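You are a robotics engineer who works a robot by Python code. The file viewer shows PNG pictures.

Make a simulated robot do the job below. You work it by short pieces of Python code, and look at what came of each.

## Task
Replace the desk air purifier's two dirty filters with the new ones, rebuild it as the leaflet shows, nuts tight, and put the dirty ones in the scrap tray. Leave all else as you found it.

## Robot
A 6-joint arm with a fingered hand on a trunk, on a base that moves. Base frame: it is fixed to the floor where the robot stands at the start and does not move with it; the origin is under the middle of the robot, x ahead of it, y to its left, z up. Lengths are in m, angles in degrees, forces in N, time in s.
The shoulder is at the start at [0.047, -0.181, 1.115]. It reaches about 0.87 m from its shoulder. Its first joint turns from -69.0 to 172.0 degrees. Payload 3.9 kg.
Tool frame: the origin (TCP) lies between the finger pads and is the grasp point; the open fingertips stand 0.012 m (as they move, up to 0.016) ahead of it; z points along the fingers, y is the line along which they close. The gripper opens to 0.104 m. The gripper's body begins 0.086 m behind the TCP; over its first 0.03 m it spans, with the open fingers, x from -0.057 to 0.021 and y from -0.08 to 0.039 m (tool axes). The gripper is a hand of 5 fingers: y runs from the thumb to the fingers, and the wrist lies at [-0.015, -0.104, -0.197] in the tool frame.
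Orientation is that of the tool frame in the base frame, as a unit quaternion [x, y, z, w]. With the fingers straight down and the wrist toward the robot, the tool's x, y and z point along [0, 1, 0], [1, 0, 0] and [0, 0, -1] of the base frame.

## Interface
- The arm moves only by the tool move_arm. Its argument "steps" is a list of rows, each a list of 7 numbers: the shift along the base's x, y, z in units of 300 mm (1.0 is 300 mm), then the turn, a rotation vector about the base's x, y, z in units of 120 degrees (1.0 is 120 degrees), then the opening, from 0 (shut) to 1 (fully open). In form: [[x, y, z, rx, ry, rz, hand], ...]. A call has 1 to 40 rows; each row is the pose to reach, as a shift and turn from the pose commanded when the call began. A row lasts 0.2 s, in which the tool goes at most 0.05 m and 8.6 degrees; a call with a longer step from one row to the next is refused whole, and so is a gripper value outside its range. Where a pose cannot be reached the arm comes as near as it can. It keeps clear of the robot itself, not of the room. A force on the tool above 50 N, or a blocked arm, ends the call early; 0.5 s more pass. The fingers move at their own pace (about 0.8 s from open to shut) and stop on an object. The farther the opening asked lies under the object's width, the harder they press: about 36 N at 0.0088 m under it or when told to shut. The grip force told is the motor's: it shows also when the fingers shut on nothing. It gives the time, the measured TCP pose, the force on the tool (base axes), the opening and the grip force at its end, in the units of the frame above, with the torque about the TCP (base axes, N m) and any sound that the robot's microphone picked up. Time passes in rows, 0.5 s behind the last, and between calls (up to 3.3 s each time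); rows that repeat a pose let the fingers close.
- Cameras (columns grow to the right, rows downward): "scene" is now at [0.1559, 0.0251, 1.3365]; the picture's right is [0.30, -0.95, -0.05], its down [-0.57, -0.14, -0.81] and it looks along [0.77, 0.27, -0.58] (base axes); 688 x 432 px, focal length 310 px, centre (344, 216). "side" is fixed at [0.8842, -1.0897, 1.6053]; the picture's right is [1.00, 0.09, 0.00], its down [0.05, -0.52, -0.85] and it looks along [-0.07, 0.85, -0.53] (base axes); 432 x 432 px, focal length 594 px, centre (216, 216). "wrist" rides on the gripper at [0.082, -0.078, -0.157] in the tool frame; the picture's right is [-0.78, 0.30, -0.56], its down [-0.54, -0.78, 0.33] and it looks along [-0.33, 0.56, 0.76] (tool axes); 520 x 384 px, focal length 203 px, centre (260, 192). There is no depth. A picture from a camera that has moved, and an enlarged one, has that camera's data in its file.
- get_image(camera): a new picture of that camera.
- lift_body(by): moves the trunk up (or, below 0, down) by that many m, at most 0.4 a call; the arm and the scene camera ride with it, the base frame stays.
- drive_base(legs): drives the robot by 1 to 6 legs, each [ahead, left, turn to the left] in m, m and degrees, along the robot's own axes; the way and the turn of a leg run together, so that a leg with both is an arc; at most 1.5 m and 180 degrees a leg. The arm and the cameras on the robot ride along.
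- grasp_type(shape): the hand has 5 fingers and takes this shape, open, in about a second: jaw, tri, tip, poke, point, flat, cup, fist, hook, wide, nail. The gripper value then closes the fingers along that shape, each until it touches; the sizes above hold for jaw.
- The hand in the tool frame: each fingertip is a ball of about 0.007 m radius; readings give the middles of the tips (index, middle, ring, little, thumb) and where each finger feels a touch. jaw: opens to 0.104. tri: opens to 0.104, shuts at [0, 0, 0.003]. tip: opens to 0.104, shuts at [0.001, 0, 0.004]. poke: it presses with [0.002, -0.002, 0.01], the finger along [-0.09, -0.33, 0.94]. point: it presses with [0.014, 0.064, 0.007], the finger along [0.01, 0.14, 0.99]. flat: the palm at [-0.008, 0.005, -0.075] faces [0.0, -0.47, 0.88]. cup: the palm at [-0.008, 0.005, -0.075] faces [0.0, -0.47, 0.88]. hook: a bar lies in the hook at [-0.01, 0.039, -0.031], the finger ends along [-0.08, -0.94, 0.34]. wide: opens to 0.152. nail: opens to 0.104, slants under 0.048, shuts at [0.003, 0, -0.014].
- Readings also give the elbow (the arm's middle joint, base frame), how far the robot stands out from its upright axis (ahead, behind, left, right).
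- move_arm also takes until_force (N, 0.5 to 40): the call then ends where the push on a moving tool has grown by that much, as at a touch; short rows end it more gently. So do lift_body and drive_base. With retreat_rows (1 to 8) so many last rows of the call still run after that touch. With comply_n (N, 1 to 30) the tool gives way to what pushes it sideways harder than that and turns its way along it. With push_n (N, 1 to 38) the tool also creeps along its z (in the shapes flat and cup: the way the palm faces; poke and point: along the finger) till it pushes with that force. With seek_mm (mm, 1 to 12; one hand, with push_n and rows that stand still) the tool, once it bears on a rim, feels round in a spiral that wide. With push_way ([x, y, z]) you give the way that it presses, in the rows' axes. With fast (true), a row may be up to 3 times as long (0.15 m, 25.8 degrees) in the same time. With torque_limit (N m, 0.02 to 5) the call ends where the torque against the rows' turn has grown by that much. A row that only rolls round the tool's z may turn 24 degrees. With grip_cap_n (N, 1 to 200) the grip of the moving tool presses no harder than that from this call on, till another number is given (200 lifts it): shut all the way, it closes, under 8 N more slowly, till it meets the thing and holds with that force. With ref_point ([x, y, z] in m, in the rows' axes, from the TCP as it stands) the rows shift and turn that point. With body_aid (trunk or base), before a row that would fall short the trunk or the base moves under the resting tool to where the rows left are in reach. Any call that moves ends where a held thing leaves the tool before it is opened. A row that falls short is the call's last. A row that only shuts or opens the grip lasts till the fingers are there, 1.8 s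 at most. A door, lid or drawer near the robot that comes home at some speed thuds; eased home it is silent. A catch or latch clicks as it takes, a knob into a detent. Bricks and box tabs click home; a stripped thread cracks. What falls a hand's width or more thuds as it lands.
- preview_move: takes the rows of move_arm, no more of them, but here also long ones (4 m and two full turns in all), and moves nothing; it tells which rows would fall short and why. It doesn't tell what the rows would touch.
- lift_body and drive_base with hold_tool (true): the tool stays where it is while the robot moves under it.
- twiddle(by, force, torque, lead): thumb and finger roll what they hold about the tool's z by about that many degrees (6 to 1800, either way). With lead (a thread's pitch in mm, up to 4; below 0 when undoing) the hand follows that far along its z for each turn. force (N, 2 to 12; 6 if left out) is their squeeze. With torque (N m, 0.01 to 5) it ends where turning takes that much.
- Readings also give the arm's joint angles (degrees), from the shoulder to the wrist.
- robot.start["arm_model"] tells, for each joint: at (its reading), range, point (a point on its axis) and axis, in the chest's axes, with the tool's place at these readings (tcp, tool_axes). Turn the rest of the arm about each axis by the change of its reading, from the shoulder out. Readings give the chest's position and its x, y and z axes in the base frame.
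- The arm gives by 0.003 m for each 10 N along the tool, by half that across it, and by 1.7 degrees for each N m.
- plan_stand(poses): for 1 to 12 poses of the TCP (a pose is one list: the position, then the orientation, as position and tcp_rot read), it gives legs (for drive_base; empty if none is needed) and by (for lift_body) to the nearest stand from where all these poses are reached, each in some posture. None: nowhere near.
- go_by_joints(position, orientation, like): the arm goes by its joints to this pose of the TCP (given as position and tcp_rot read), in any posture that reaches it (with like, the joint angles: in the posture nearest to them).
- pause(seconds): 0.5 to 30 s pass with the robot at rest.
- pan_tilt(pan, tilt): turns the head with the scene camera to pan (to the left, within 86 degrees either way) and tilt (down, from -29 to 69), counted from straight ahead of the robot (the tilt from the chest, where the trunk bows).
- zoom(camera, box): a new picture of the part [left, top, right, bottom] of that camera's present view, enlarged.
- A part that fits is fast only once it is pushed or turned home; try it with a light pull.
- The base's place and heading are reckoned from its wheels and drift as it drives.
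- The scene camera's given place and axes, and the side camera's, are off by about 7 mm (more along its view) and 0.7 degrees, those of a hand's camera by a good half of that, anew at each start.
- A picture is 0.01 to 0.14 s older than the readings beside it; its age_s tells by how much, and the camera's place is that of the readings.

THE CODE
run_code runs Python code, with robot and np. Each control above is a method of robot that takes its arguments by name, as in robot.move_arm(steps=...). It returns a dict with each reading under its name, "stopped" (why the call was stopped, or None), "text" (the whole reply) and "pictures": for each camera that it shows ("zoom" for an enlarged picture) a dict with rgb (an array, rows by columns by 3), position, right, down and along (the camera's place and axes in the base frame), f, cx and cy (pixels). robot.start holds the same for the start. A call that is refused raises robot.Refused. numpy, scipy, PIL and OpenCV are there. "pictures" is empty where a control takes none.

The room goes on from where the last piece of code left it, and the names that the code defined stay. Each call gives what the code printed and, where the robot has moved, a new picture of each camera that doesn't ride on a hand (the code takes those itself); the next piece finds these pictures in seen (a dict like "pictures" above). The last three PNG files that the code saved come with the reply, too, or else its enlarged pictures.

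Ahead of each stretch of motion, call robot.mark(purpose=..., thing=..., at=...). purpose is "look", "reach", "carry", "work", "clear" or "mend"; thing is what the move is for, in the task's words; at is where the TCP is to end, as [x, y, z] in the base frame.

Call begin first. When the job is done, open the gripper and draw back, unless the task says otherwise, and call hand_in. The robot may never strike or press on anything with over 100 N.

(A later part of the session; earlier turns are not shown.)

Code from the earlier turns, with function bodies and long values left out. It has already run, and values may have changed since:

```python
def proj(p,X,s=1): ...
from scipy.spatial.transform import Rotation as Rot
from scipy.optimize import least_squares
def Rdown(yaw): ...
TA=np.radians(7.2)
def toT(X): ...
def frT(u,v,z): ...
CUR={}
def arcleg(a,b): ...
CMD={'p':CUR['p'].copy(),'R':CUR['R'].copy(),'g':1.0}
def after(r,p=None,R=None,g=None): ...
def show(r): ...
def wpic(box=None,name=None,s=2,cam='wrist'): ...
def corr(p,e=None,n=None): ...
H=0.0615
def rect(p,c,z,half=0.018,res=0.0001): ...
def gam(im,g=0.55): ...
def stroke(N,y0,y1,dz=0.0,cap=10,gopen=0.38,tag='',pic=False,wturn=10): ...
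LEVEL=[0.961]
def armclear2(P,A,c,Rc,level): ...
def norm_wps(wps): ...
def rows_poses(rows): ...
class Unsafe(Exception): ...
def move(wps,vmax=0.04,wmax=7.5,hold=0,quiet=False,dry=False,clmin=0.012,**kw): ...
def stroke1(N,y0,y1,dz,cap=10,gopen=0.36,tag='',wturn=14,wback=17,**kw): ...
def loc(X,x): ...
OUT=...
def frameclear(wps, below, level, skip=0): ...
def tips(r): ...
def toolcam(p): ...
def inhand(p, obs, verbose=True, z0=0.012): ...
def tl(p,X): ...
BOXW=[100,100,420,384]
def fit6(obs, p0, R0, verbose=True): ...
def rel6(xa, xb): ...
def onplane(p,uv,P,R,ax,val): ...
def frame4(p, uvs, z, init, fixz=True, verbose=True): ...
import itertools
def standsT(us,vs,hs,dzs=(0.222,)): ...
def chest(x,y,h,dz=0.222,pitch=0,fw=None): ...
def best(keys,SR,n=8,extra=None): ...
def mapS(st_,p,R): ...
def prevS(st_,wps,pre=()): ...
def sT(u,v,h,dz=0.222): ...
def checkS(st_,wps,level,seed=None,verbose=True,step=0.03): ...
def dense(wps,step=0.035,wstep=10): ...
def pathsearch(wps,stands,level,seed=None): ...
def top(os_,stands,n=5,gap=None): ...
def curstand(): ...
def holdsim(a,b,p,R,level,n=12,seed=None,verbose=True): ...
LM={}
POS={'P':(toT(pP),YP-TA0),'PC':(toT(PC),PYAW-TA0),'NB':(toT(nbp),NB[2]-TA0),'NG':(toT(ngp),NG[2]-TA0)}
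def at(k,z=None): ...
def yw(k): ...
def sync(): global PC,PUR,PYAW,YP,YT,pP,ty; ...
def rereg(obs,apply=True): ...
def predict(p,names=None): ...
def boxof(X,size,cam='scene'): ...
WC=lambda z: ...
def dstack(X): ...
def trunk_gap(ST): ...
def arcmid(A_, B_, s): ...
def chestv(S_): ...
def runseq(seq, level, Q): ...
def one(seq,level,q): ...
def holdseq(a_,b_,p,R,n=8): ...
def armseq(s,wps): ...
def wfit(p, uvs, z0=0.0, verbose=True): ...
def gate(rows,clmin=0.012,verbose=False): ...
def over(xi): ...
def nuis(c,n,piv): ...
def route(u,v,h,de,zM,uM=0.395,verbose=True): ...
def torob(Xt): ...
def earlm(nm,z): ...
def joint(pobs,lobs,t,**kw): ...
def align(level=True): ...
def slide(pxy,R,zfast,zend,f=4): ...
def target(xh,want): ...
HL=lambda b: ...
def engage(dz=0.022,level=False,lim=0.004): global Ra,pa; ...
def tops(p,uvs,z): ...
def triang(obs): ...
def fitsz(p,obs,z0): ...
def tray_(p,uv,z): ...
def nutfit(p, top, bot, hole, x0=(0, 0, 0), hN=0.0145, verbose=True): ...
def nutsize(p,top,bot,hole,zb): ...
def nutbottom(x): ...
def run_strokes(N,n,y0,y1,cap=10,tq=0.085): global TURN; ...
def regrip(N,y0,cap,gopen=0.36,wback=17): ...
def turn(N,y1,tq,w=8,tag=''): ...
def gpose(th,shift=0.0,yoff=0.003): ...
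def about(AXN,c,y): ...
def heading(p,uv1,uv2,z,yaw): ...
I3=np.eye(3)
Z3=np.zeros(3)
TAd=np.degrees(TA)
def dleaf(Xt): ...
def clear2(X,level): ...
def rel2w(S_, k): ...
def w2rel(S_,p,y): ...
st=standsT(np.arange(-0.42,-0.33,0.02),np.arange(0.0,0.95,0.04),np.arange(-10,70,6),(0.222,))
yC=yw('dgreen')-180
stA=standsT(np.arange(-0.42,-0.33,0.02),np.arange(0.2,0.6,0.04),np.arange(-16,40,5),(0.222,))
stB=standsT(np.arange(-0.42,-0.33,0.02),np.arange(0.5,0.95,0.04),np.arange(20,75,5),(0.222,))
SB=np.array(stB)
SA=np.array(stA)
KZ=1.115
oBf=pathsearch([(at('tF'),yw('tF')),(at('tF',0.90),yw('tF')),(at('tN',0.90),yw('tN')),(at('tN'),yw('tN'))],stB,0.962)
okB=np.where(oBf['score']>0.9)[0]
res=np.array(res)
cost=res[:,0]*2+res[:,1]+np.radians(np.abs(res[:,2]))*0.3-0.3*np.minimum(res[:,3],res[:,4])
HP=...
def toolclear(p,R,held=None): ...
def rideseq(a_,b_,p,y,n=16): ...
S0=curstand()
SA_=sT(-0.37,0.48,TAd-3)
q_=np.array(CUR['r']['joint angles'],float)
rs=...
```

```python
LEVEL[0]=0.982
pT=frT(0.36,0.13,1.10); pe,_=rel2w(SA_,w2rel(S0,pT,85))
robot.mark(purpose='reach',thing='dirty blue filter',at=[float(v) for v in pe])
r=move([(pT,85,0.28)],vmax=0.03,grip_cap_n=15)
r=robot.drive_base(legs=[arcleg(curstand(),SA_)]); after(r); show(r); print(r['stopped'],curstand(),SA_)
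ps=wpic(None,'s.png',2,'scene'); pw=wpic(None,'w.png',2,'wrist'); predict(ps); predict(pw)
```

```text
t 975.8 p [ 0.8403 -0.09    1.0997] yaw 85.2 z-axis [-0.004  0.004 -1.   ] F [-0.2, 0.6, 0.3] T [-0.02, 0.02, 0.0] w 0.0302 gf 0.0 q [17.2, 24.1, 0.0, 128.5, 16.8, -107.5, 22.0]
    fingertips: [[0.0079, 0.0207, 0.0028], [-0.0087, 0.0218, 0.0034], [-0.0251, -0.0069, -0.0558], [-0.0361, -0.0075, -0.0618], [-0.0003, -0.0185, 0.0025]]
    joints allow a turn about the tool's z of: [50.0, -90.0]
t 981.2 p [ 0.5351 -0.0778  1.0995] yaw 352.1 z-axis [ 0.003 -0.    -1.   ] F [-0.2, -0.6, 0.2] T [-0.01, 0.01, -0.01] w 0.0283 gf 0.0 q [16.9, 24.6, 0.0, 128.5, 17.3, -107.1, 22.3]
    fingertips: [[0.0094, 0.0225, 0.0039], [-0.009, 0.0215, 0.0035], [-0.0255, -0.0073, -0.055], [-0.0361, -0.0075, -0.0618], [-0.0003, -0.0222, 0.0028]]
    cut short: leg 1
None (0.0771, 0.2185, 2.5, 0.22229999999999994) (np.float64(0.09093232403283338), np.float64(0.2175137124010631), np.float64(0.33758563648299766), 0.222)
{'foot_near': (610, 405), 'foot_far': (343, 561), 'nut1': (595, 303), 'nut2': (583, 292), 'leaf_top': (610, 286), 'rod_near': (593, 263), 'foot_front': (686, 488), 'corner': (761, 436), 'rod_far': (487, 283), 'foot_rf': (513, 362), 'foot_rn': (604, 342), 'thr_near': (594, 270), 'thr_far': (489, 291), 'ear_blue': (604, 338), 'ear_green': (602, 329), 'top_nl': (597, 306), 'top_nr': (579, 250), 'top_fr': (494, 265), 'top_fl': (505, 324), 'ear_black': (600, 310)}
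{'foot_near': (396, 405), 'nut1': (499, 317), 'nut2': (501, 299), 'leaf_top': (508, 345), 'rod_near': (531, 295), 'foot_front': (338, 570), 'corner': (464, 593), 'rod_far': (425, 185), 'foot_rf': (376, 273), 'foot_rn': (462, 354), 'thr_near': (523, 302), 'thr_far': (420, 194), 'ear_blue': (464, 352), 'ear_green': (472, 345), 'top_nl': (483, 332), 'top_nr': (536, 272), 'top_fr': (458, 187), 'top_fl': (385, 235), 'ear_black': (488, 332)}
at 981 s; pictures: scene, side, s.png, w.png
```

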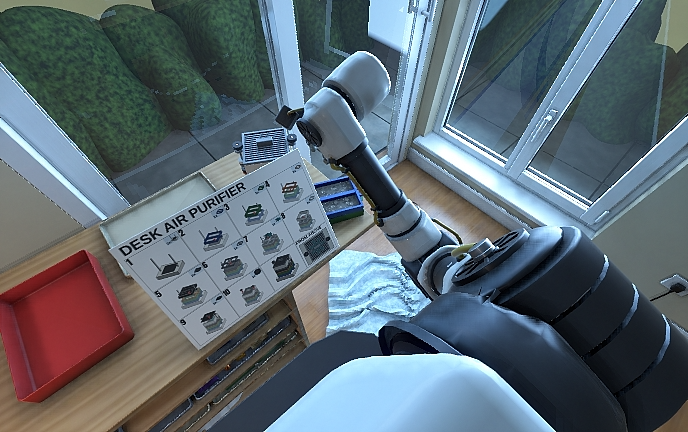

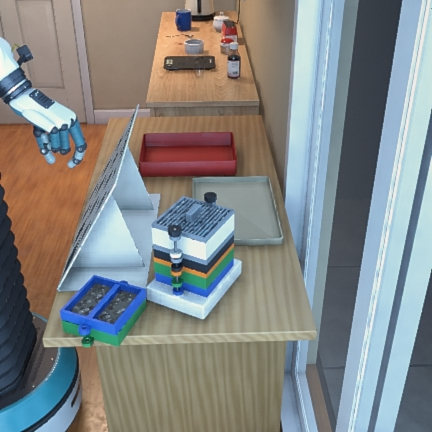

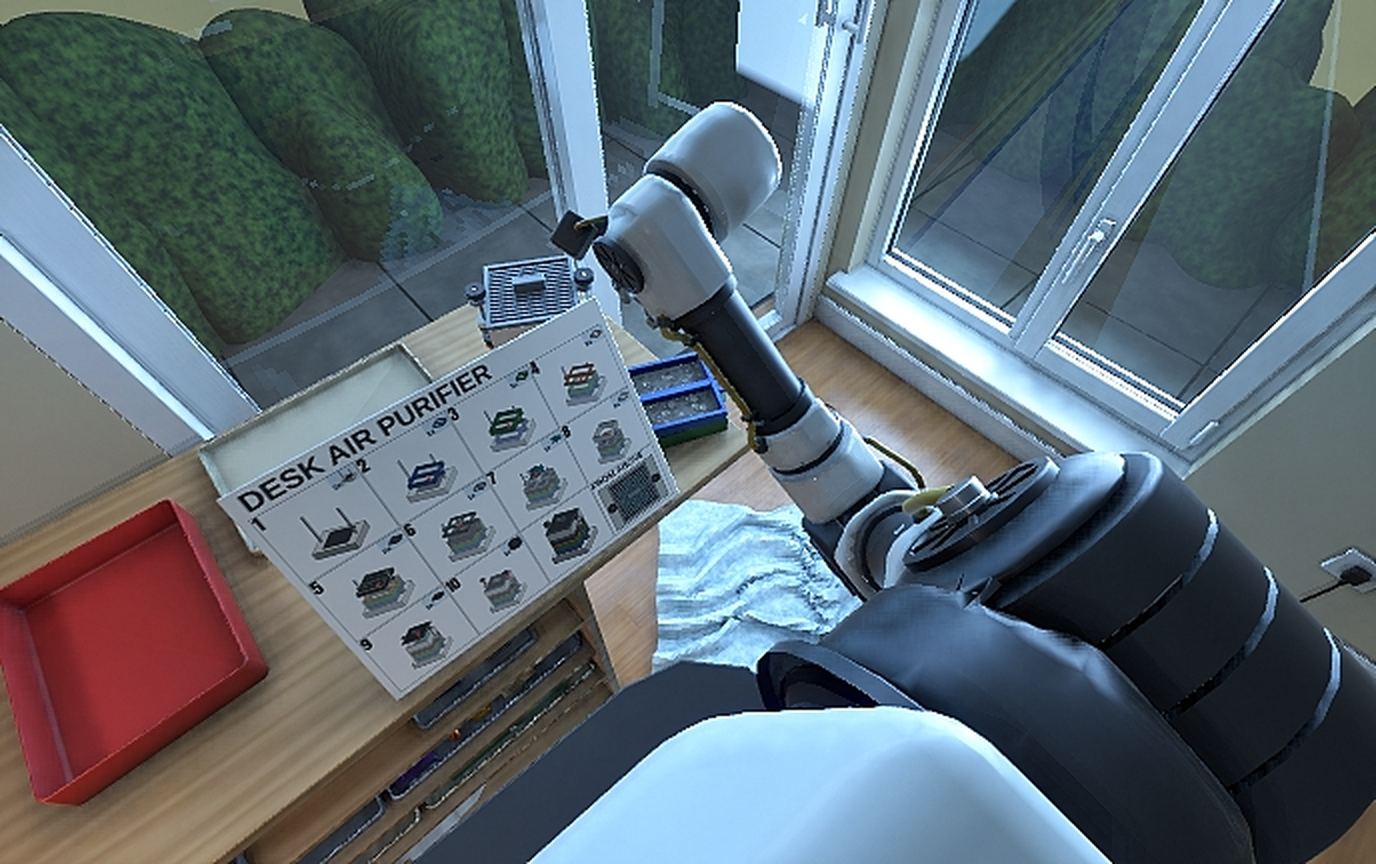

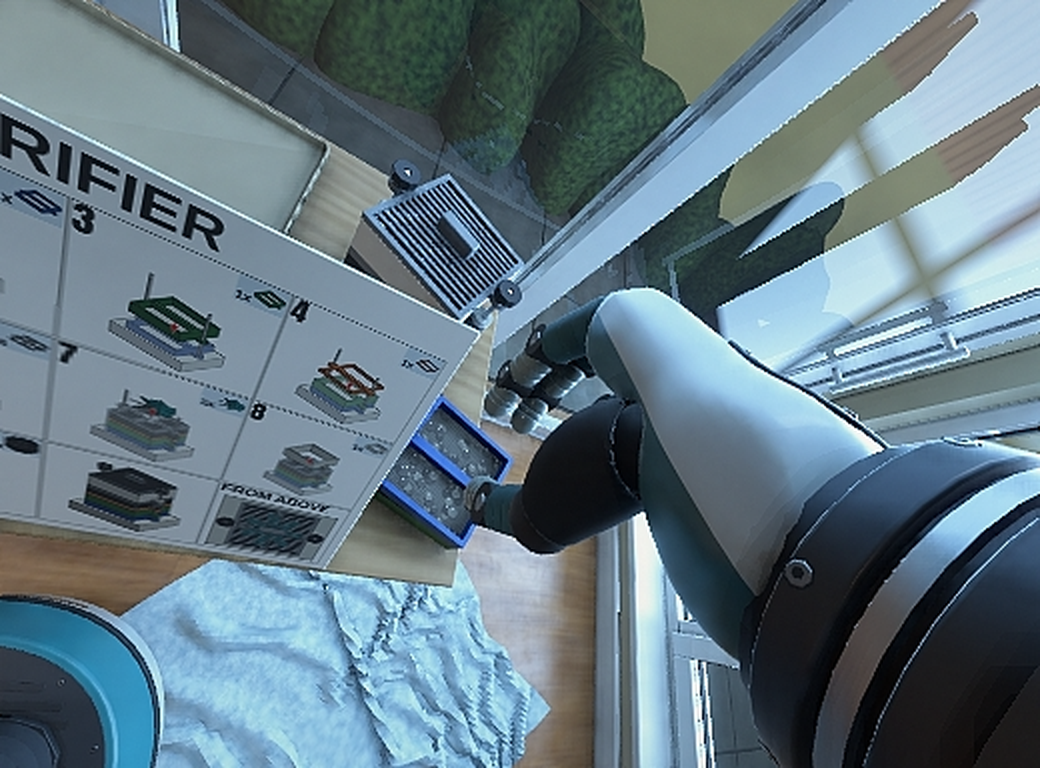

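```python
print(CUR['r']['text'])
z1=wpic([150,140,290,310],'a.png',2,'wrist'); z2=wpic([270,130,400,260],'b.png',2,'scene'); z3=wpic([0,230,220,410],'c.png',2,'scene')
predict(z1,);predict(z2);predict(z3)
```

```text
t: 981.2
position: [0.5351, -0.0778, 1.0995]
tcp_rot: [0.754, 0.657, 0.001, 0.001]
contact_force: [-0.2, -0.6, 0.2]
wrist_torque: [-0.01, 0.01, -0.01]
gripper_width: 0.0283
gripper_force: 0.0
shape: tri
fingertips: [[0.0094, 0.0225, 0.0039], [-0.009, 0.0215, 0.0035], [-0.0255, -0.0073, -0.055], [-0.0361, -0.0075, -0.0618], [-0.0003, -0.0222, 0.0028]]
joint angles: [16.9, 24.6, 0.0, 128.5, 17.3, -107.1, 22.3]
elbow: [0.2202, -0.0943, 1.0666]
trunk travel left (down, up): [-0.448, 0.009]
robot x, y, heading: [0.0771, 0.2185, 2.5]
stands out: [0.499, 0.322, 0.284, 0.391]
chest position: [0.05, 0.2128, 1.3443]
chest axes: [[0.9988, 0.0491, -0.0009], [-0.0491, 0.9988, 0.0033], [0.0011, -0.0032, 1.0]]
head pan, tilt: [-40.1, 55.1]
stops so far: 3
cut short: leg 1
{'foot_near': (422, 282), 'nut1': (653, 84), 'nut2': (659, 45), 'leaf_top': (674, 147), 'rod_near': (725, 35), 'foot_front': (289, 656), 'corner': (576, 707), 'foot_rn': (569, 169), 'thr_near': (708, 50), 'ear_blue': (576, 163), 'ear_green': (593, 148), 'top_nl': (617, 119), 'ear_black': (629, 118)}
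{'foot_near': (490, 483), 'nut1': (439, 142), 'nut2': (399, 109), 'leaf_top': (489, 88), 'rod_near': (432, 10), 'foot_front': (741, 760), 'corner': (993, 584), 'rod_far': (80, 78), 'foot_rf': (166, 339), 'foot_rn': (471, 273), 'thr_near': (436, 36), 'thr_far': (88, 103), 'ear_blue': (469, 261), 'ear_green': (464, 229), 'top_nl': (446, 155), 'top_fr': (103, 19), 'top_fl': (139, 215), 'ear_black': (455, 166)}
{'foot_far': (824, 243)}
at 981 s; pictures: a.png, b.png, c.png
```

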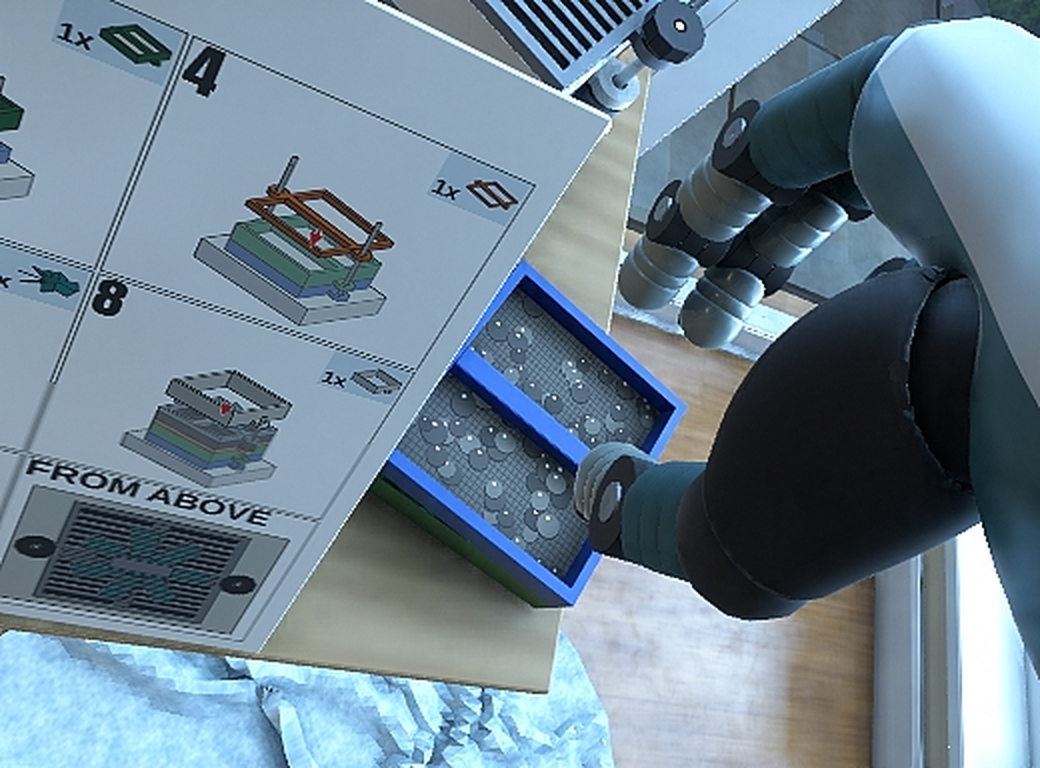

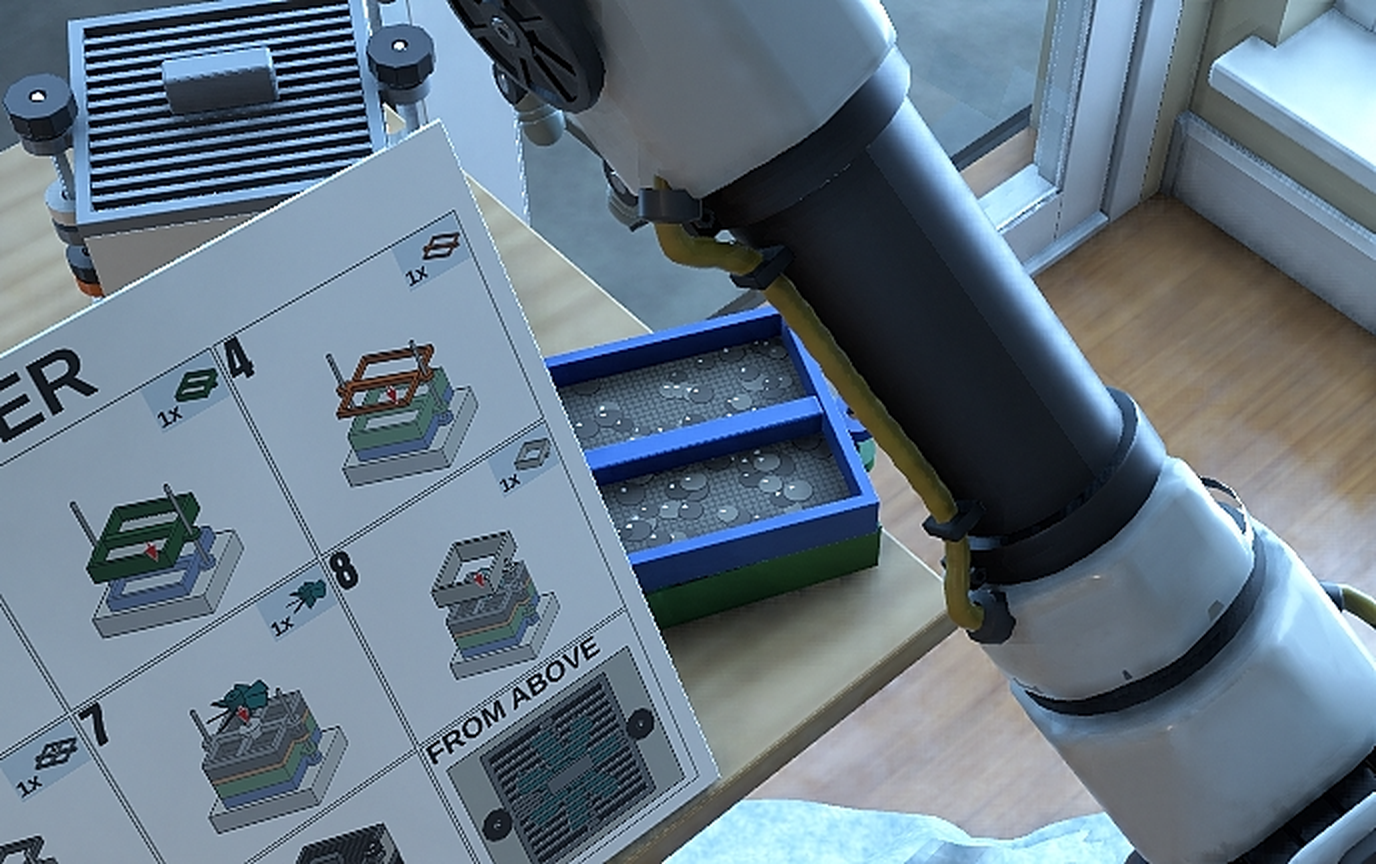

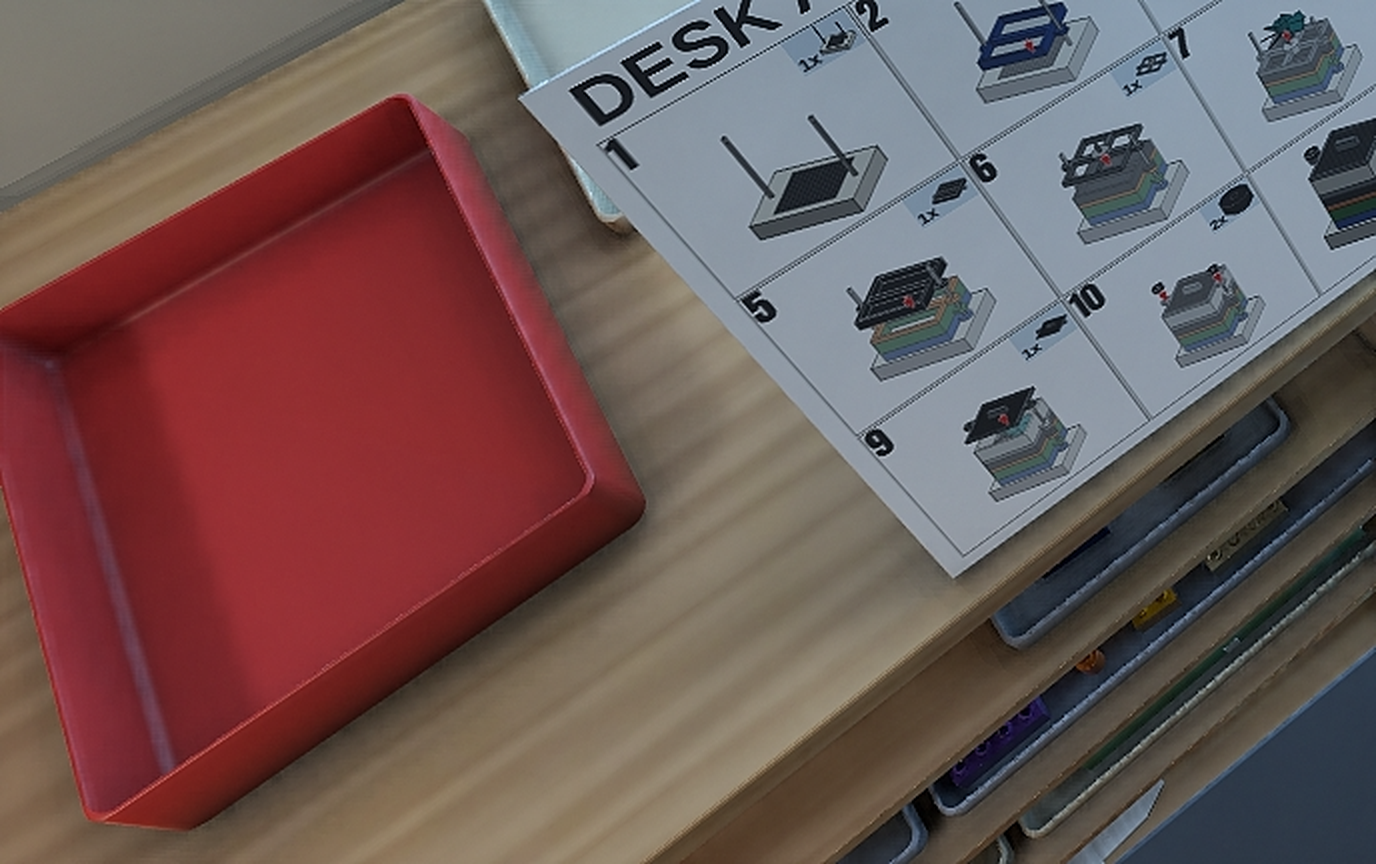

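```python
LM['tr_nr']=np.array([0.4132,0.6413,0.843]); LM['tr_fl']=np.array([0.1397,0.8304,0.843])
rereg([(z1,'corner',(548,692)),(z1,'foot_front',(262,651)),(z1,'leaf_top',(611,122)),(z2,'foot_front',(720,777)),(z2,'leaf_top',(441,120)),(z3,'tr_nr',(403,95)),(z3,'tr_fl',(95,820))])
TAd=np.degrees(TA)
print('stand',toT(np.r_[curstand()[:2],0]).round(3),curstand()[2]-TAd)
zb=0.8296+0.0035
cs=[toT(onplane(z1,uv,Z3,I3,2,zb)) for uv in [(524,262),(688,408),(572,604)]]
print(np.round(cs,4),[np.linalg.norm(cs[0]-cs[1]),np.linalg.norm(cs[1]-cs[2])],'mid',((cs[0]+cs[2])/2).round(4),'dir',np.degrees(np.arctan2(*(cs[1]-cs[2])[1::-1])))
print(toT(triang([(z1,(572,604)),(z2,(877,499))])).round(4))
print([toT(onplane(z3,uv,Z3,I3,2,0.843)).round(4).tolist() for uv in [(403,95),(592,482),(95,820),(519,98)]],toT(onplane(z3,(519,98),Z3,I3,2,1.047)),toT(onplane(z3,(955,577),Z3,I3,2,0.783)))
```

```text
table [ 0.4932 -0.2238  6.2454] turn 2.91 res mm {'corner': (1.7, -1.0), 'foot_front': (-2.4, 3.0), 'leaf_top': (-1.7, 0.1), 'tr_nr': (3.9, 1.5), 'tr_fl': (24.5, -0.9)}
purifier moved by [-0.0038  0.0311  0.    ]
stand [-0.366  0.485  0.   ] -3.7454122627222937
[[ 0.1997  0.0743  0.8331]
 [ 0.1473 -0.0358  0.8331]
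 [ 0.0385  0.0183  0.8331]] [np.float64(0.12191796450073411), np.float64(0.12150327658006824)] mid [0.1191 0.0463 0.8331] dir -26.411397163809436
[0.0384 0.0166 0.8323]
[[0.4166, 0.643, 0.843], [0.1473, 0.647, 0.843], [0.1499, 0.842, 0.843], [0.3731, 0.5991, 0.843]] [0.1707 0.5497 1.047 ] [0.0256 0.5574 0.783 ]
at 981 s; pictures: none, as the robot has not moved
```

```python
z4=wpic([0,20,110,180],'a.png',2,'side'); z5=wpic([255,80,335,160],'b.png',2,'scene')
cam0=CUR['p']+CUR['R']@np.array([0.082,-0.078,-0.157]); print(proj(corr(z5),cam0,2), z5['f']*2/np.linalg.norm(cam0-z5['position'])/1000,'px/mm')
POS['dblue']=(np.array([0.1191,0.0463,0.8296]),-26.4); POS['dgreen']=(POS['dgreen'][0],-23.4)
def Rlean(yaw,lean):
    # lean>0: the hand leans to its right (tool -x) about the pinch axis
    R=Rdown(yaw); return R@Rot.from_rotvec([0,np.radians(lean),0]).as_matrix()
R_=Rlean(0,10); print('wrist dir (should go to -y):',(-R_[:,2]).round(3))
for lean,off in [(0,0),(8,0.02),(10,0.015),(12,0.01),(12,0.015),(15,0.0)]:
    o=[]
    for k in ('dblue','dgreen'):
        R=Rlean(yw(k),lean); p=at(k)-Rdown(yw(k))[:,0]*off; c=toT(p+R@np.array([0.082,-0.078,-0.157])); o.append((c.round(3).tolist(),round(float(dleaf(c)),3)))
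    print(lean,off,o)
```

```text
[613.0704 464.775 ] 7.201208881351929 px/mm
wrist dir (should go to -y): [-0.    -0.174  0.985]
0 0 [([0.086, 0.154, 0.987], 0.026), ([0.076, 0.154, 0.963], 0.023)]
8 0.02 [([0.067, 0.116, 0.996], 0.05), ([0.059, 0.115, 0.972], 0.046)]
10 0.015 [([0.066, 0.115, 0.998], 0.051), ([0.058, 0.114, 0.974], 0.047)]
12 0.01 [([0.066, 0.115, 1.0], 0.053), ([0.058, 0.114, 0.976], 0.049)]
12 0.015 [([0.064, 0.11, 1.0], 0.056), ([0.056, 0.109, 0.976], 0.052)]
15 0.0 [([0.066, 0.116, 1.002], 0.053), ([0.058, 0.115, 0.978], 0.049)]
at 981 s; pictures: a.png, b.png
```

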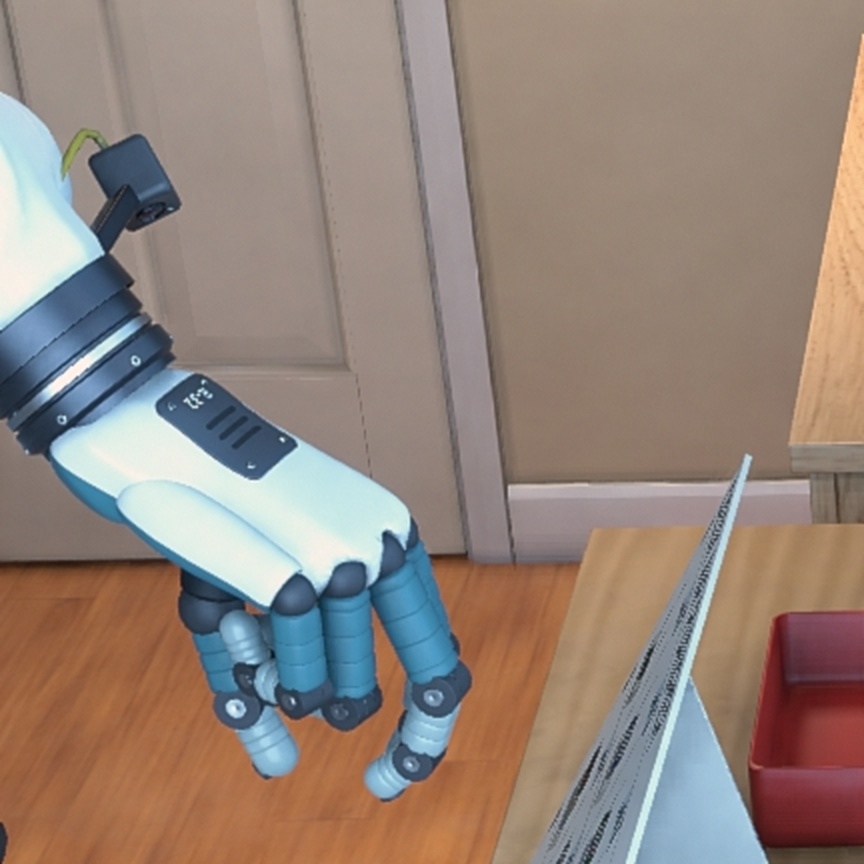

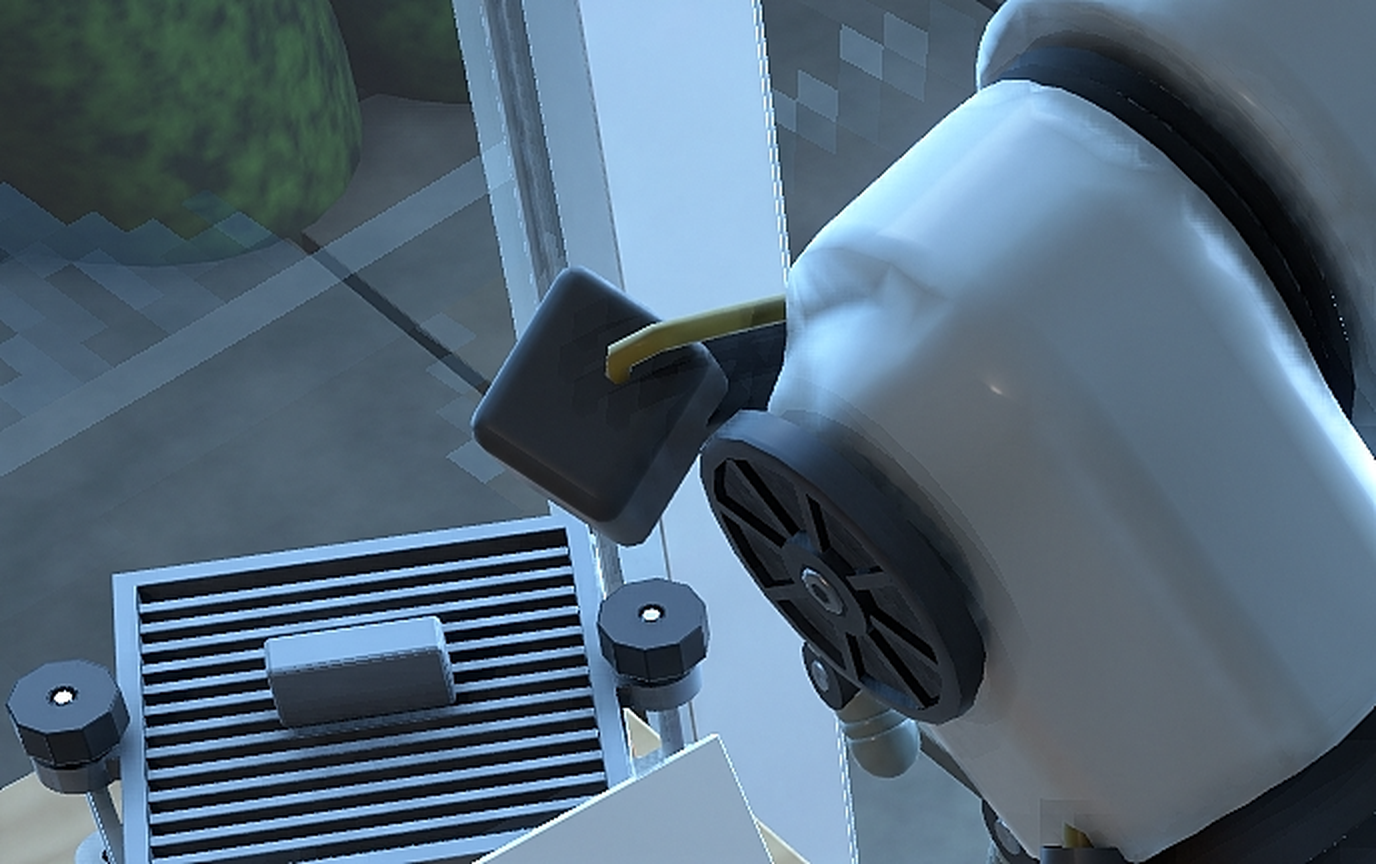

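```python
CAMB=np.array([0.082,-0.078,-0.157])-0.012*np.array([-0.33,0.56,0.76])
HP=np.array([[x,y,z] for x in (-0.058,-0.017,0.024) for y in (-0.055,0,0.052) for z in (-0.129,-0.09,-0.045)]+[[x,y,z] for x in (-0.018,0.018) for y in (-0.035,0.04) for z in (-0.02,0.011)]+[CAMB+0.02*np.array(d)/np.linalg.norm(d) for d in itertools.product((-1,0,1),repeat=3) if any(d)])
def pathtool(wps,held=None,skip=0):
    P_=dense([(CMD['p'],CMD['R'])]+[(w[0],w[1]) for w in wps],0.01,4)[skip:]
    c=[toolclear(p,R,held) for p,R in P_]; i=int(np.argmin(c)); return round(float(c[i]),4),toT(P_[i][0]).round(3)
LEAN,OFF=7,0.012
def gpose(k,dz=0): return at(k)-Rdown(yw(k))[:,0]*OFF+np.array([0,0,dz]),Rlean(yw(k),LEAN)
pg,Rg=gpose('dblue',0.045)
wps=[(frT(0.08,0.05,1.04),Rlean(yw('dblue')+5,4)),(frT(0.105,0.035,0.95),Rg),(pg,Rg)]
print(pathtool(wps), toolclear(*gpose('dblue')),toolclear(*gpose('dgreen')))
if move(wps,dry=True) and pathtool(wps)[0]>0.015:
    robot.mark(purpose='reach',thing='dirty blue filter',at=[float(v) for v in gpose('dblue')[0]])
    r=move(wps,vmax=0.032,hold=1)
    z1=wpic(BOXW,'a.png',2,'wrist'); z2=wpic([0,180,190,370],'b.png',2,'side'); print(BOXW)
```

```text
(0.0482, array([0.067, 0.103, 1.075])) 0.031488344150652825 0.007488344150652804
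True err 0.0000 cl 0.086 mg 17.8 sv 0.055 | every row is in reach 8 rows
t 984.4 p [ 0.6051 -0.1764  0.8754] yaw 339.9 z-axis [ 0.043  0.113 -0.993] F [-0.3, -0.5, -0.4] T [0.03, -0.05, 0.0] w 0.0283 gf 0.1 q [10.4, 26.0, 0.0, 85.0, 17.3, -59.1, 24.9]
    fingertips: [[0.0094, 0.0225, 0.0039], [-0.009, 0.0215, 0.0035], [-0.0255, -0.0073, -0.055], [-0.0361, -0.0075, -0.0618], [-0.0003, -0.0222, 0.0028]]
    joints allow a turn about the tool's z of: [110.0, -80.0]
[100, 100, 420, 384]
at 984 s; pictures: scene, side, a.png, b.png
```

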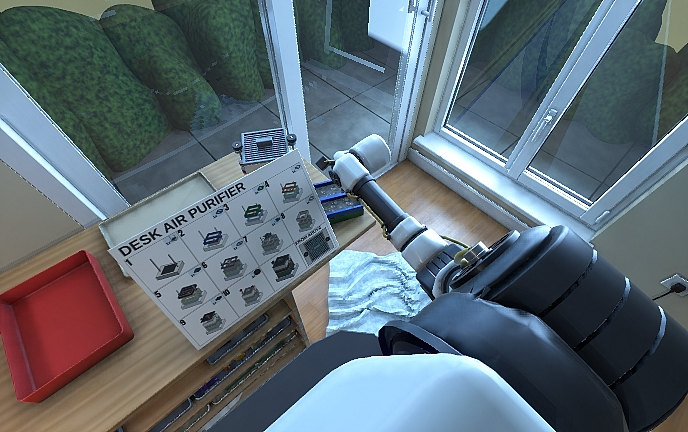

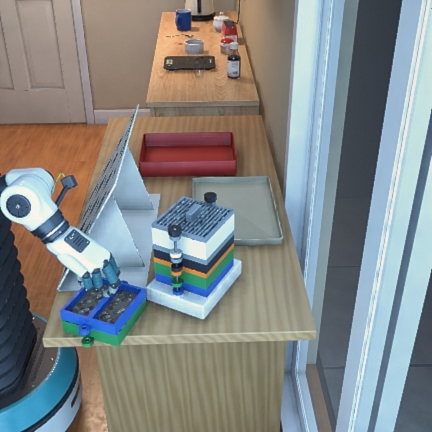

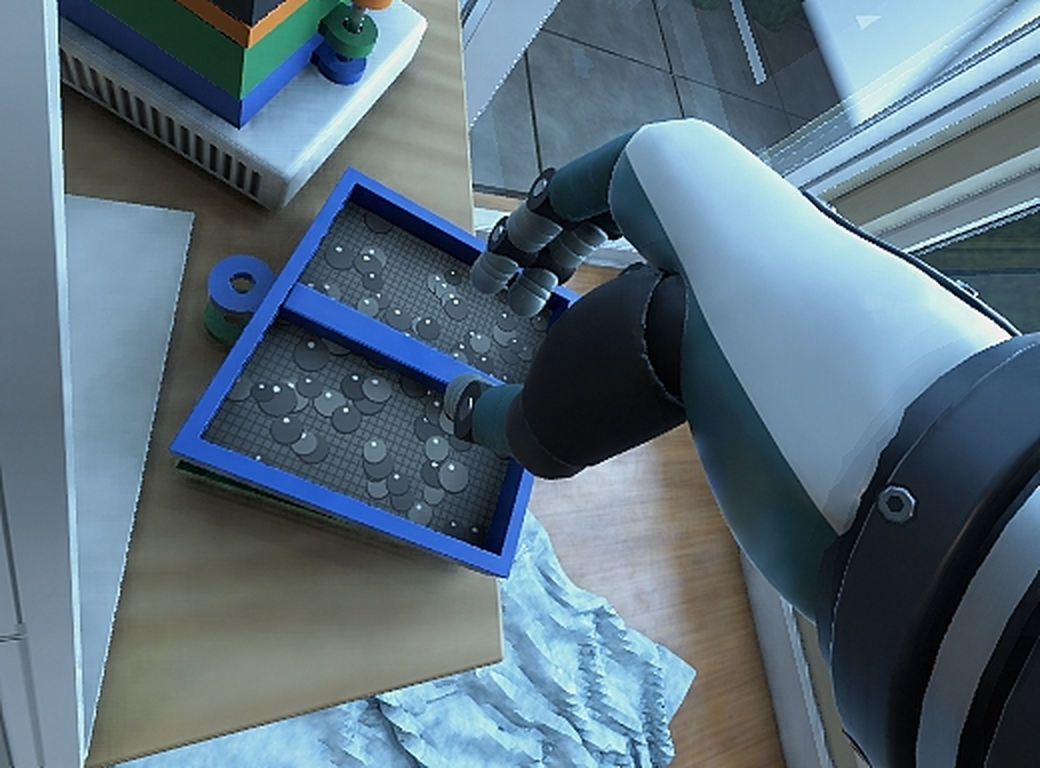

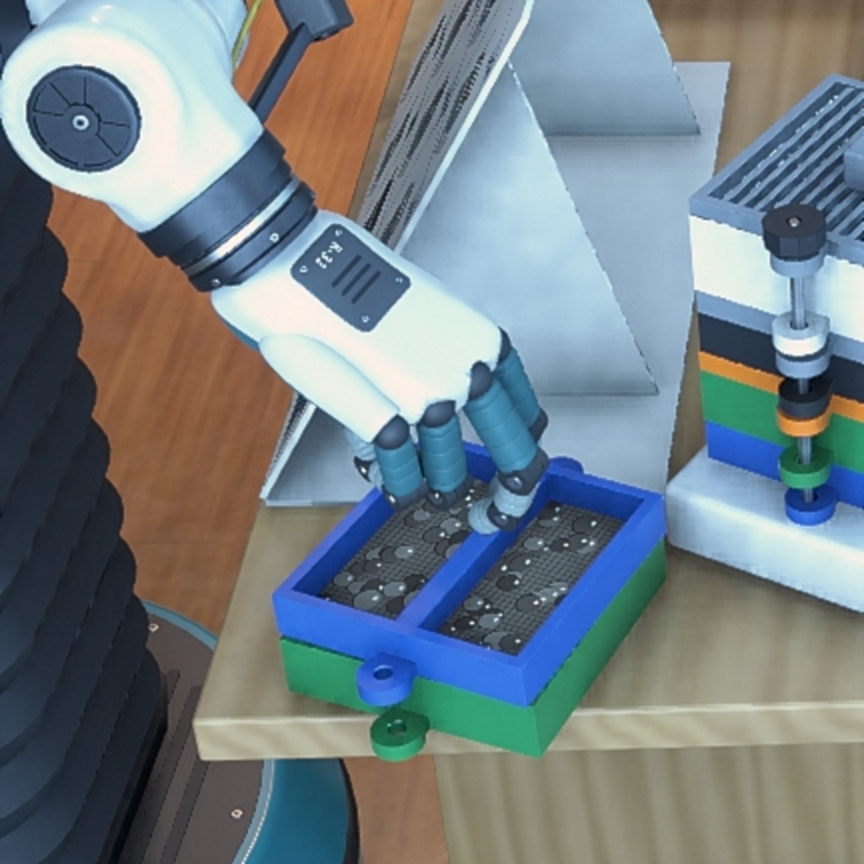

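```python
def ffit(p,uvs,X0,yaw0,zfix=None):
    # level square frame (top face) in base axes from one picture
    C=[(H,H),(H,-H),(-H,-H),(-H,H)]; cam=corr(p)
    def f(x):
        Rr=Rdown(x[3]); X=np.array([x[0],x[1],x[2] if zfix is None else zfix])
        return np.concatenate([proj(cam,X+Rr@np.array([c[0],c[1],0]),2)-np.array(uv) for c,uv in zip(C,uvs) if uv is not None])
    s=least_squares(f,list(X0)+[yaw0],x_scale=[.001]*3+[.5])
    X=s.x[:3].copy()
    if zfix is not None: X[2]=zfix
    print('table',toT(X).round(4),'heading %.1f'%(s.x[3]-np.degrees(TA)),'res',s.fun.round(1)); return X,s.x[3]
Xb,yb=ffit(z1,[(351,167),(171,448),(508,578)],at('dblue'),yw('dblue'))
_=ffit(z1,[(351,167),(171,448),(508,578)],at('dblue'),yw('dblue'),0.8325)
print(toT(onplane(z1,(502,661),Z3,I3,2,0.78)))
```

```text
table [0.1205 0.0438 0.8314] heading -25.7 res [-0.2  0.3 -0.1 -0.3  0.3  0.1]
table [0.1204 0.0439 0.8325] heading -25.7 res [ 0.  -0.9 -0.7 -0.3  1.4  0.7]
[ 0.0006 -0.0034  0.78  ]
at 984 s; pictures: none, as the robot has not moved
```

```python
POS['dblue']=(np.array([0.1205,0.0438,0.8290]),-25.7)
pg,Rg=gpose('dblue')
robot.mark(purpose='reach',thing='dirty blue filter',at=[float(v) for v in pg])
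r=move([(pg+np.array([0,0,0.02]),Rg),(pg,Rg)],vmax=0.014,until_force=6,grip_cap_n=15)
if not r['stopped']:
    r=move([(pg,Rg,0.0)],hold=1,quiet=True); tips(r)
    z1=wpic(BOXW,'a.png',2,'wrist'); z2=wpic([20,220,170,370],'b.png',2,'side')
```

```text
t 986.6 p [ 0.6055 -0.179   0.8298] yaw 340.3 z-axis [ 0.041  0.115 -0.993] F [-0.4, -0.1, -0.6] T [0.02, 0.02, 0.01] w 0.0283 gf 0.0 q [11.6, 23.5, 0.0, 76.0, 16.9, -51.5, 21.3]
    fingertips: [[0.0094, 0.0225, 0.0039], [-0.009, 0.0215, 0.0035], [-0.0255, -0.0073, -0.055], [-0.0361, -0.0075, -0.0618], [-0.0003, -0.0222, 0.0028]]
    joints allow a turn about the tool's z of: [100.0, -70.0]
   tips [[0.0086, 0.0085, 0.0049], [-0.0091, 0.0093, 0.0039], [-0.0247, -0.0069, -0.0578], [0.0, -0.013, 0.0028]] ['touch: [[0.0085, 0.0032, 0.0039], [-0.009, 0.0042, 0.0035], -, -, [0.0006, -0.008, 0.0034]]'] F [-0.07, -0.07, 0.19] w 0.0058 gf 14.9 p [ 0.6052 -0.1791  0.8301]
at 988 s; pictures: scene, side, a.png, b.png
```

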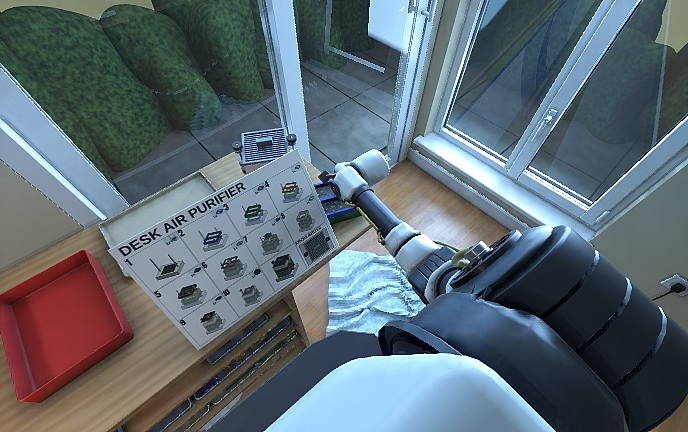

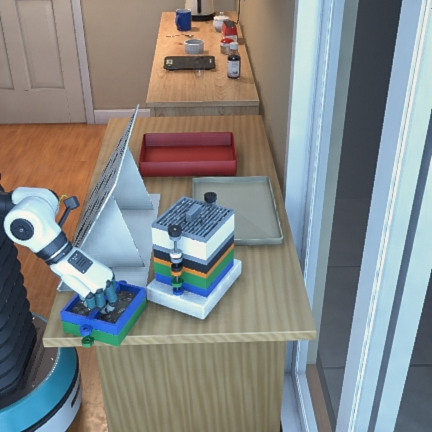

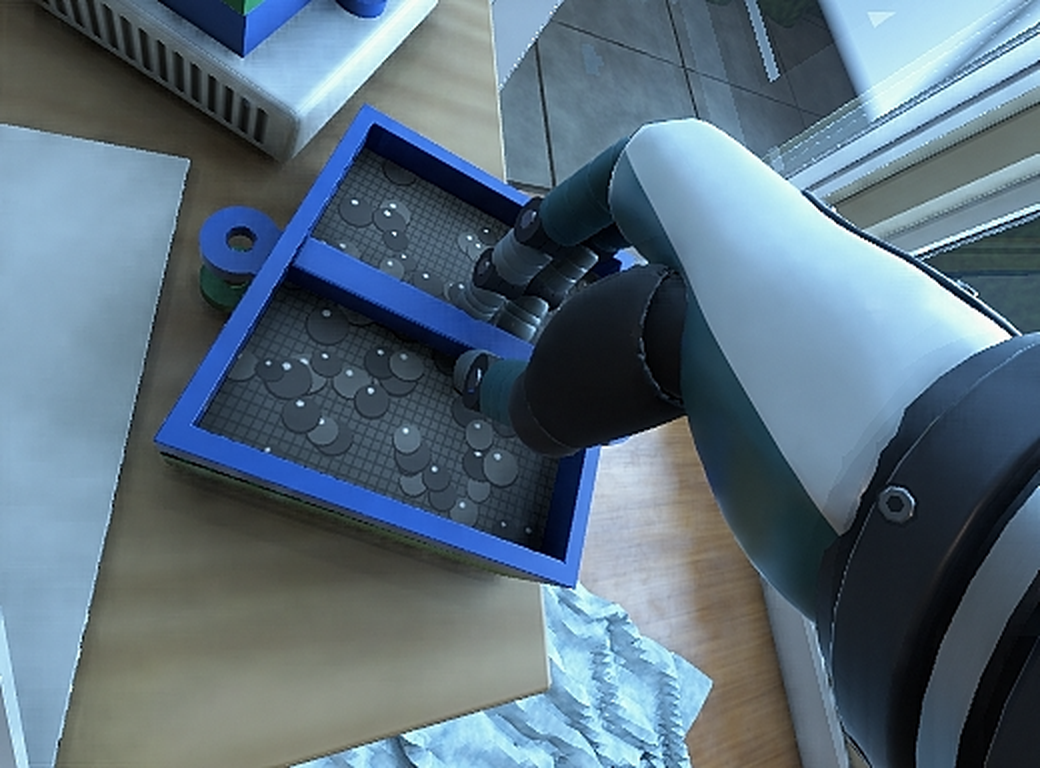

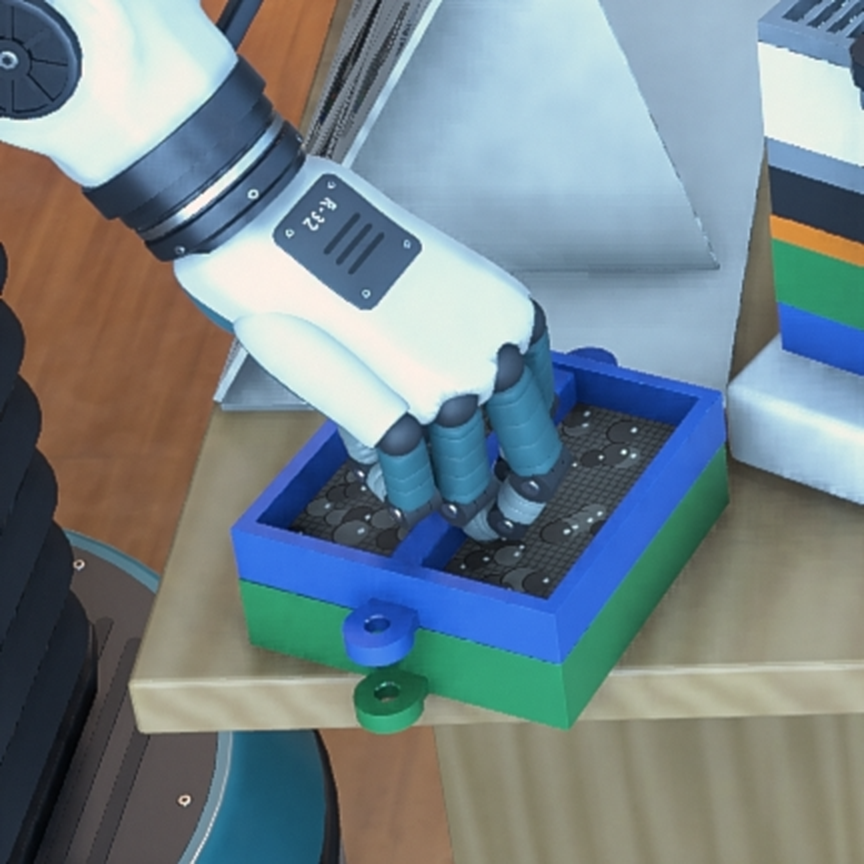

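```python
Xb,yb=ffit(z1,[(366,103),(154,440),(575,586)],at('dblue'),yw('dblue'))
HELD={'t':CUR['R'].T@(Xb-CUR['p']),'R':CUR['R'].T@Rdown(yb),'h':0.0225}; print(HELD['t'].round(4))
def heldpts(p,R):
    X=p+R@HELD['t']; Rf=R@HELD['R']; return np.vstack([X+np.c_[OUT,np.full(len(OUT),z)]@Rf.T for z in (0,HELD['h'])])
def allclear(p,R): return min(toolclear(p,R),clear2(heldpts(p,R),0.982).min())
def toolfor(X,yaw):
    R=Rdown(yaw)@HELD['R'].T; return np.array(X)-R@HELD['t'],R
def Rz(a): return Rot.from_rotvec([0,0,np.radians(a)]).as_matrix()
def ride2(a_,b_,p,R,n=12):
    out=[]
    for s in np.linspace(0,1,n+1):
        S_=arcmid(np.array([a_],float),np.array([b_],float),s)[0]; M=Rz(S_[2]-a_[2]); out.append((S_,np.r_[S_[:2],0]+M@(p-np.r_[a_[:2],0]),M@R))
    return out
SA_=curstand(); q_=np.array(CUR['r']['joint angles'],float)
K=toolfor(frT(0.10,0.02,1.122),TAd-30)
lift=[(CMD['p']+np.array([0,0,0.015]),CMD['R']),toolfor(frT(0.105,0.02,0.89),yb),K]
print('lift',[round(float(allclear(p,R)),3) for p,R in dense([(CMD['p'],CMD['R'])]+lift,0.03)])
qK=one(armseq(SA_,[(CMD['p'],CMD['R'])]+lift),0.982,q_)
slotF=lambda z: toolfor(frT(0.345,0.742,z),TAd); slotN=lambda z: toolfor(frT(0.217,0.742,z),TAd)
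stB=standsT(np.arange(-0.40,-0.325,0.02),np.arange(0.5,0.80,0.03),TAd+np.arange(30,66,3),(0.222,)); SB=np.array(stB)
oF=pathsearch([slotF(0.90),slotF(0.806),slotN(0.90),slotN(0.81)],stB,0.982)
out=[]
for i in np.where(oF['score']>1.0)[0]:
    _,p,R=ride2(SA_,stB[i],*K,n=1)[-1]; t=toT(p+R@HELD['t']); out.append((np.hypot(t[0]-0.29,t[1]-0.742)+0.3*np.linalg.norm(SB[i,:2]-SA_[:2])-0.1*oF['score'][i],i,t))
out.sort(key=lambda a:a[0])
for c,i,t in out[:6]: print(toT(np.r_[SB[i,:2],0])[:2].round(2),round(SB[i,2]-TAd),t.round(3),'score %.2f'%oF['score'][i],oF['Q'][i].round(0))
```

```text
table [0.1204 0.0461 0.8311] heading -23.5 res [-1.6  0.4  0.6 -1.   0.5  1. ]
[ 0.0143 -0.0023  0.0008]
lift [0.004, 0.004, 0.018, 0.031, 0.031, 0.031, 0.036, 0.037, 0.038, 0.038, 0.044, 0.063]
{'err': 0.0, 'cl': 0.063, 'mg': 24.279, 'sv': 0.057, 'sc': 32.817, 'gap': 0.203} [ 20.  48.   0. 110.  35. -91.  42.]
[-0.36  0.71] 45 [0.296 0.754 1.122] score 1.52 [ -4.  17.   0.  89.  -9. -57.  58.]
[-0.36  0.68] 45 [0.296 0.724 1.122] score 1.50 [  0.  13.   0.  87. -13. -58.  57.]
[-0.36  0.74] 42 [0.298 0.749 1.122] score 1.54 [ -4.  18.   0.  90.  -7. -56.  55.]
[-0.36  0.65] 48 [0.293 0.728 1.122] score 1.29 [  1.  12.   0.  85. -14. -59.  60.]
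[-0.36  0.71] 42 [0.298 0.719 1.122] score 1.51 [ -0.  14.   0.  87. -10. -57.  54.]
[-0.36  0.77] 39 [0.297 0.745 1.122] score 1.49 [ -4.  19.   0.  90.  -4. -55.  52.]
at 988 s; pictures: none, as the robot has not moved
```

```python
SB_=sT(-0.36,0.71,TAd+45)
rs=ride2(SA_,SB_,*K); qB=one(rs,0.982,qK); print('ride clear',[round(float(allclear(p,R)),3) for _,p,R in rs])
one(armseq(SB_,[rs[-1][1:],slotF(0.90),slotF(0.806)]),0.982,qB); print(arcleg(SA_,SB_))
robot.mark(purpose='carry',thing='dirty blue filter',at=[float(v) for v in slotF(0.806)[0]])
if move(lift,dry=True):
    r=move(lift,vmax=0.03,hold=1); z1=wpic(BOXW,'a.png',2,'wrist')
```

```text
{'err': 0.0, 'cl': 0.067, 'mg': 24.254, 'sv': 0.056, 'sc': 57.912, 'gap': 0.16} [ 20.  48.   0. 110.  35. -91.  42.]
ride clear [0.063, 0.05, 0.05, 0.05, 0.05, 0.049, 0.05, 0.049, 0.053, 0.06, 0.071, 0.09, 0.132]
{'err': 0.0, 'cl': 0.046, 'mg': 24.254, 'sv': 0.056, 'sc': 32.093, 'gap': 0.173} [ 19.  22.   0.  57.  -0. -46.  48.]
[0.0871660789588782, 0.21534146319677666, 48.7454122627223]
True err 0.0000 cl 0.070 mg 25.4 sv 0.054 | every row is in reach 9 rows
t 991.2 p [ 0.5861 -0.2082  1.1212] yaw 333.6 z-axis [ 0.055  0.112 -0.992] F [-0.5, -0.3, -1.0] T [0.0, -0.01, 0.0] w 0.005 gf 14.8 q [18.9, 49.9, 0.0, 111.4, 35.4, -90.5, 44.0]
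    fingertips: [[0.008, 0.0078, 0.0035], [-0.008, 0.0095, 0.004], [-0.0265, -0.0045, -0.0661], [-0.0373, -0.0058, -0.0707], [-0.0015, -0.0132, 0.0027]]
    touch: [[0.0072, 0.0029, 0.0038], [-0.0078, 0.003, 0.0036], -, -, [0.0, -0.0082, 0.0028]]
    joints allow a turn about the tool's z of: [40.0, -100.0]
at 991 s; pictures: scene, side, a.png
```

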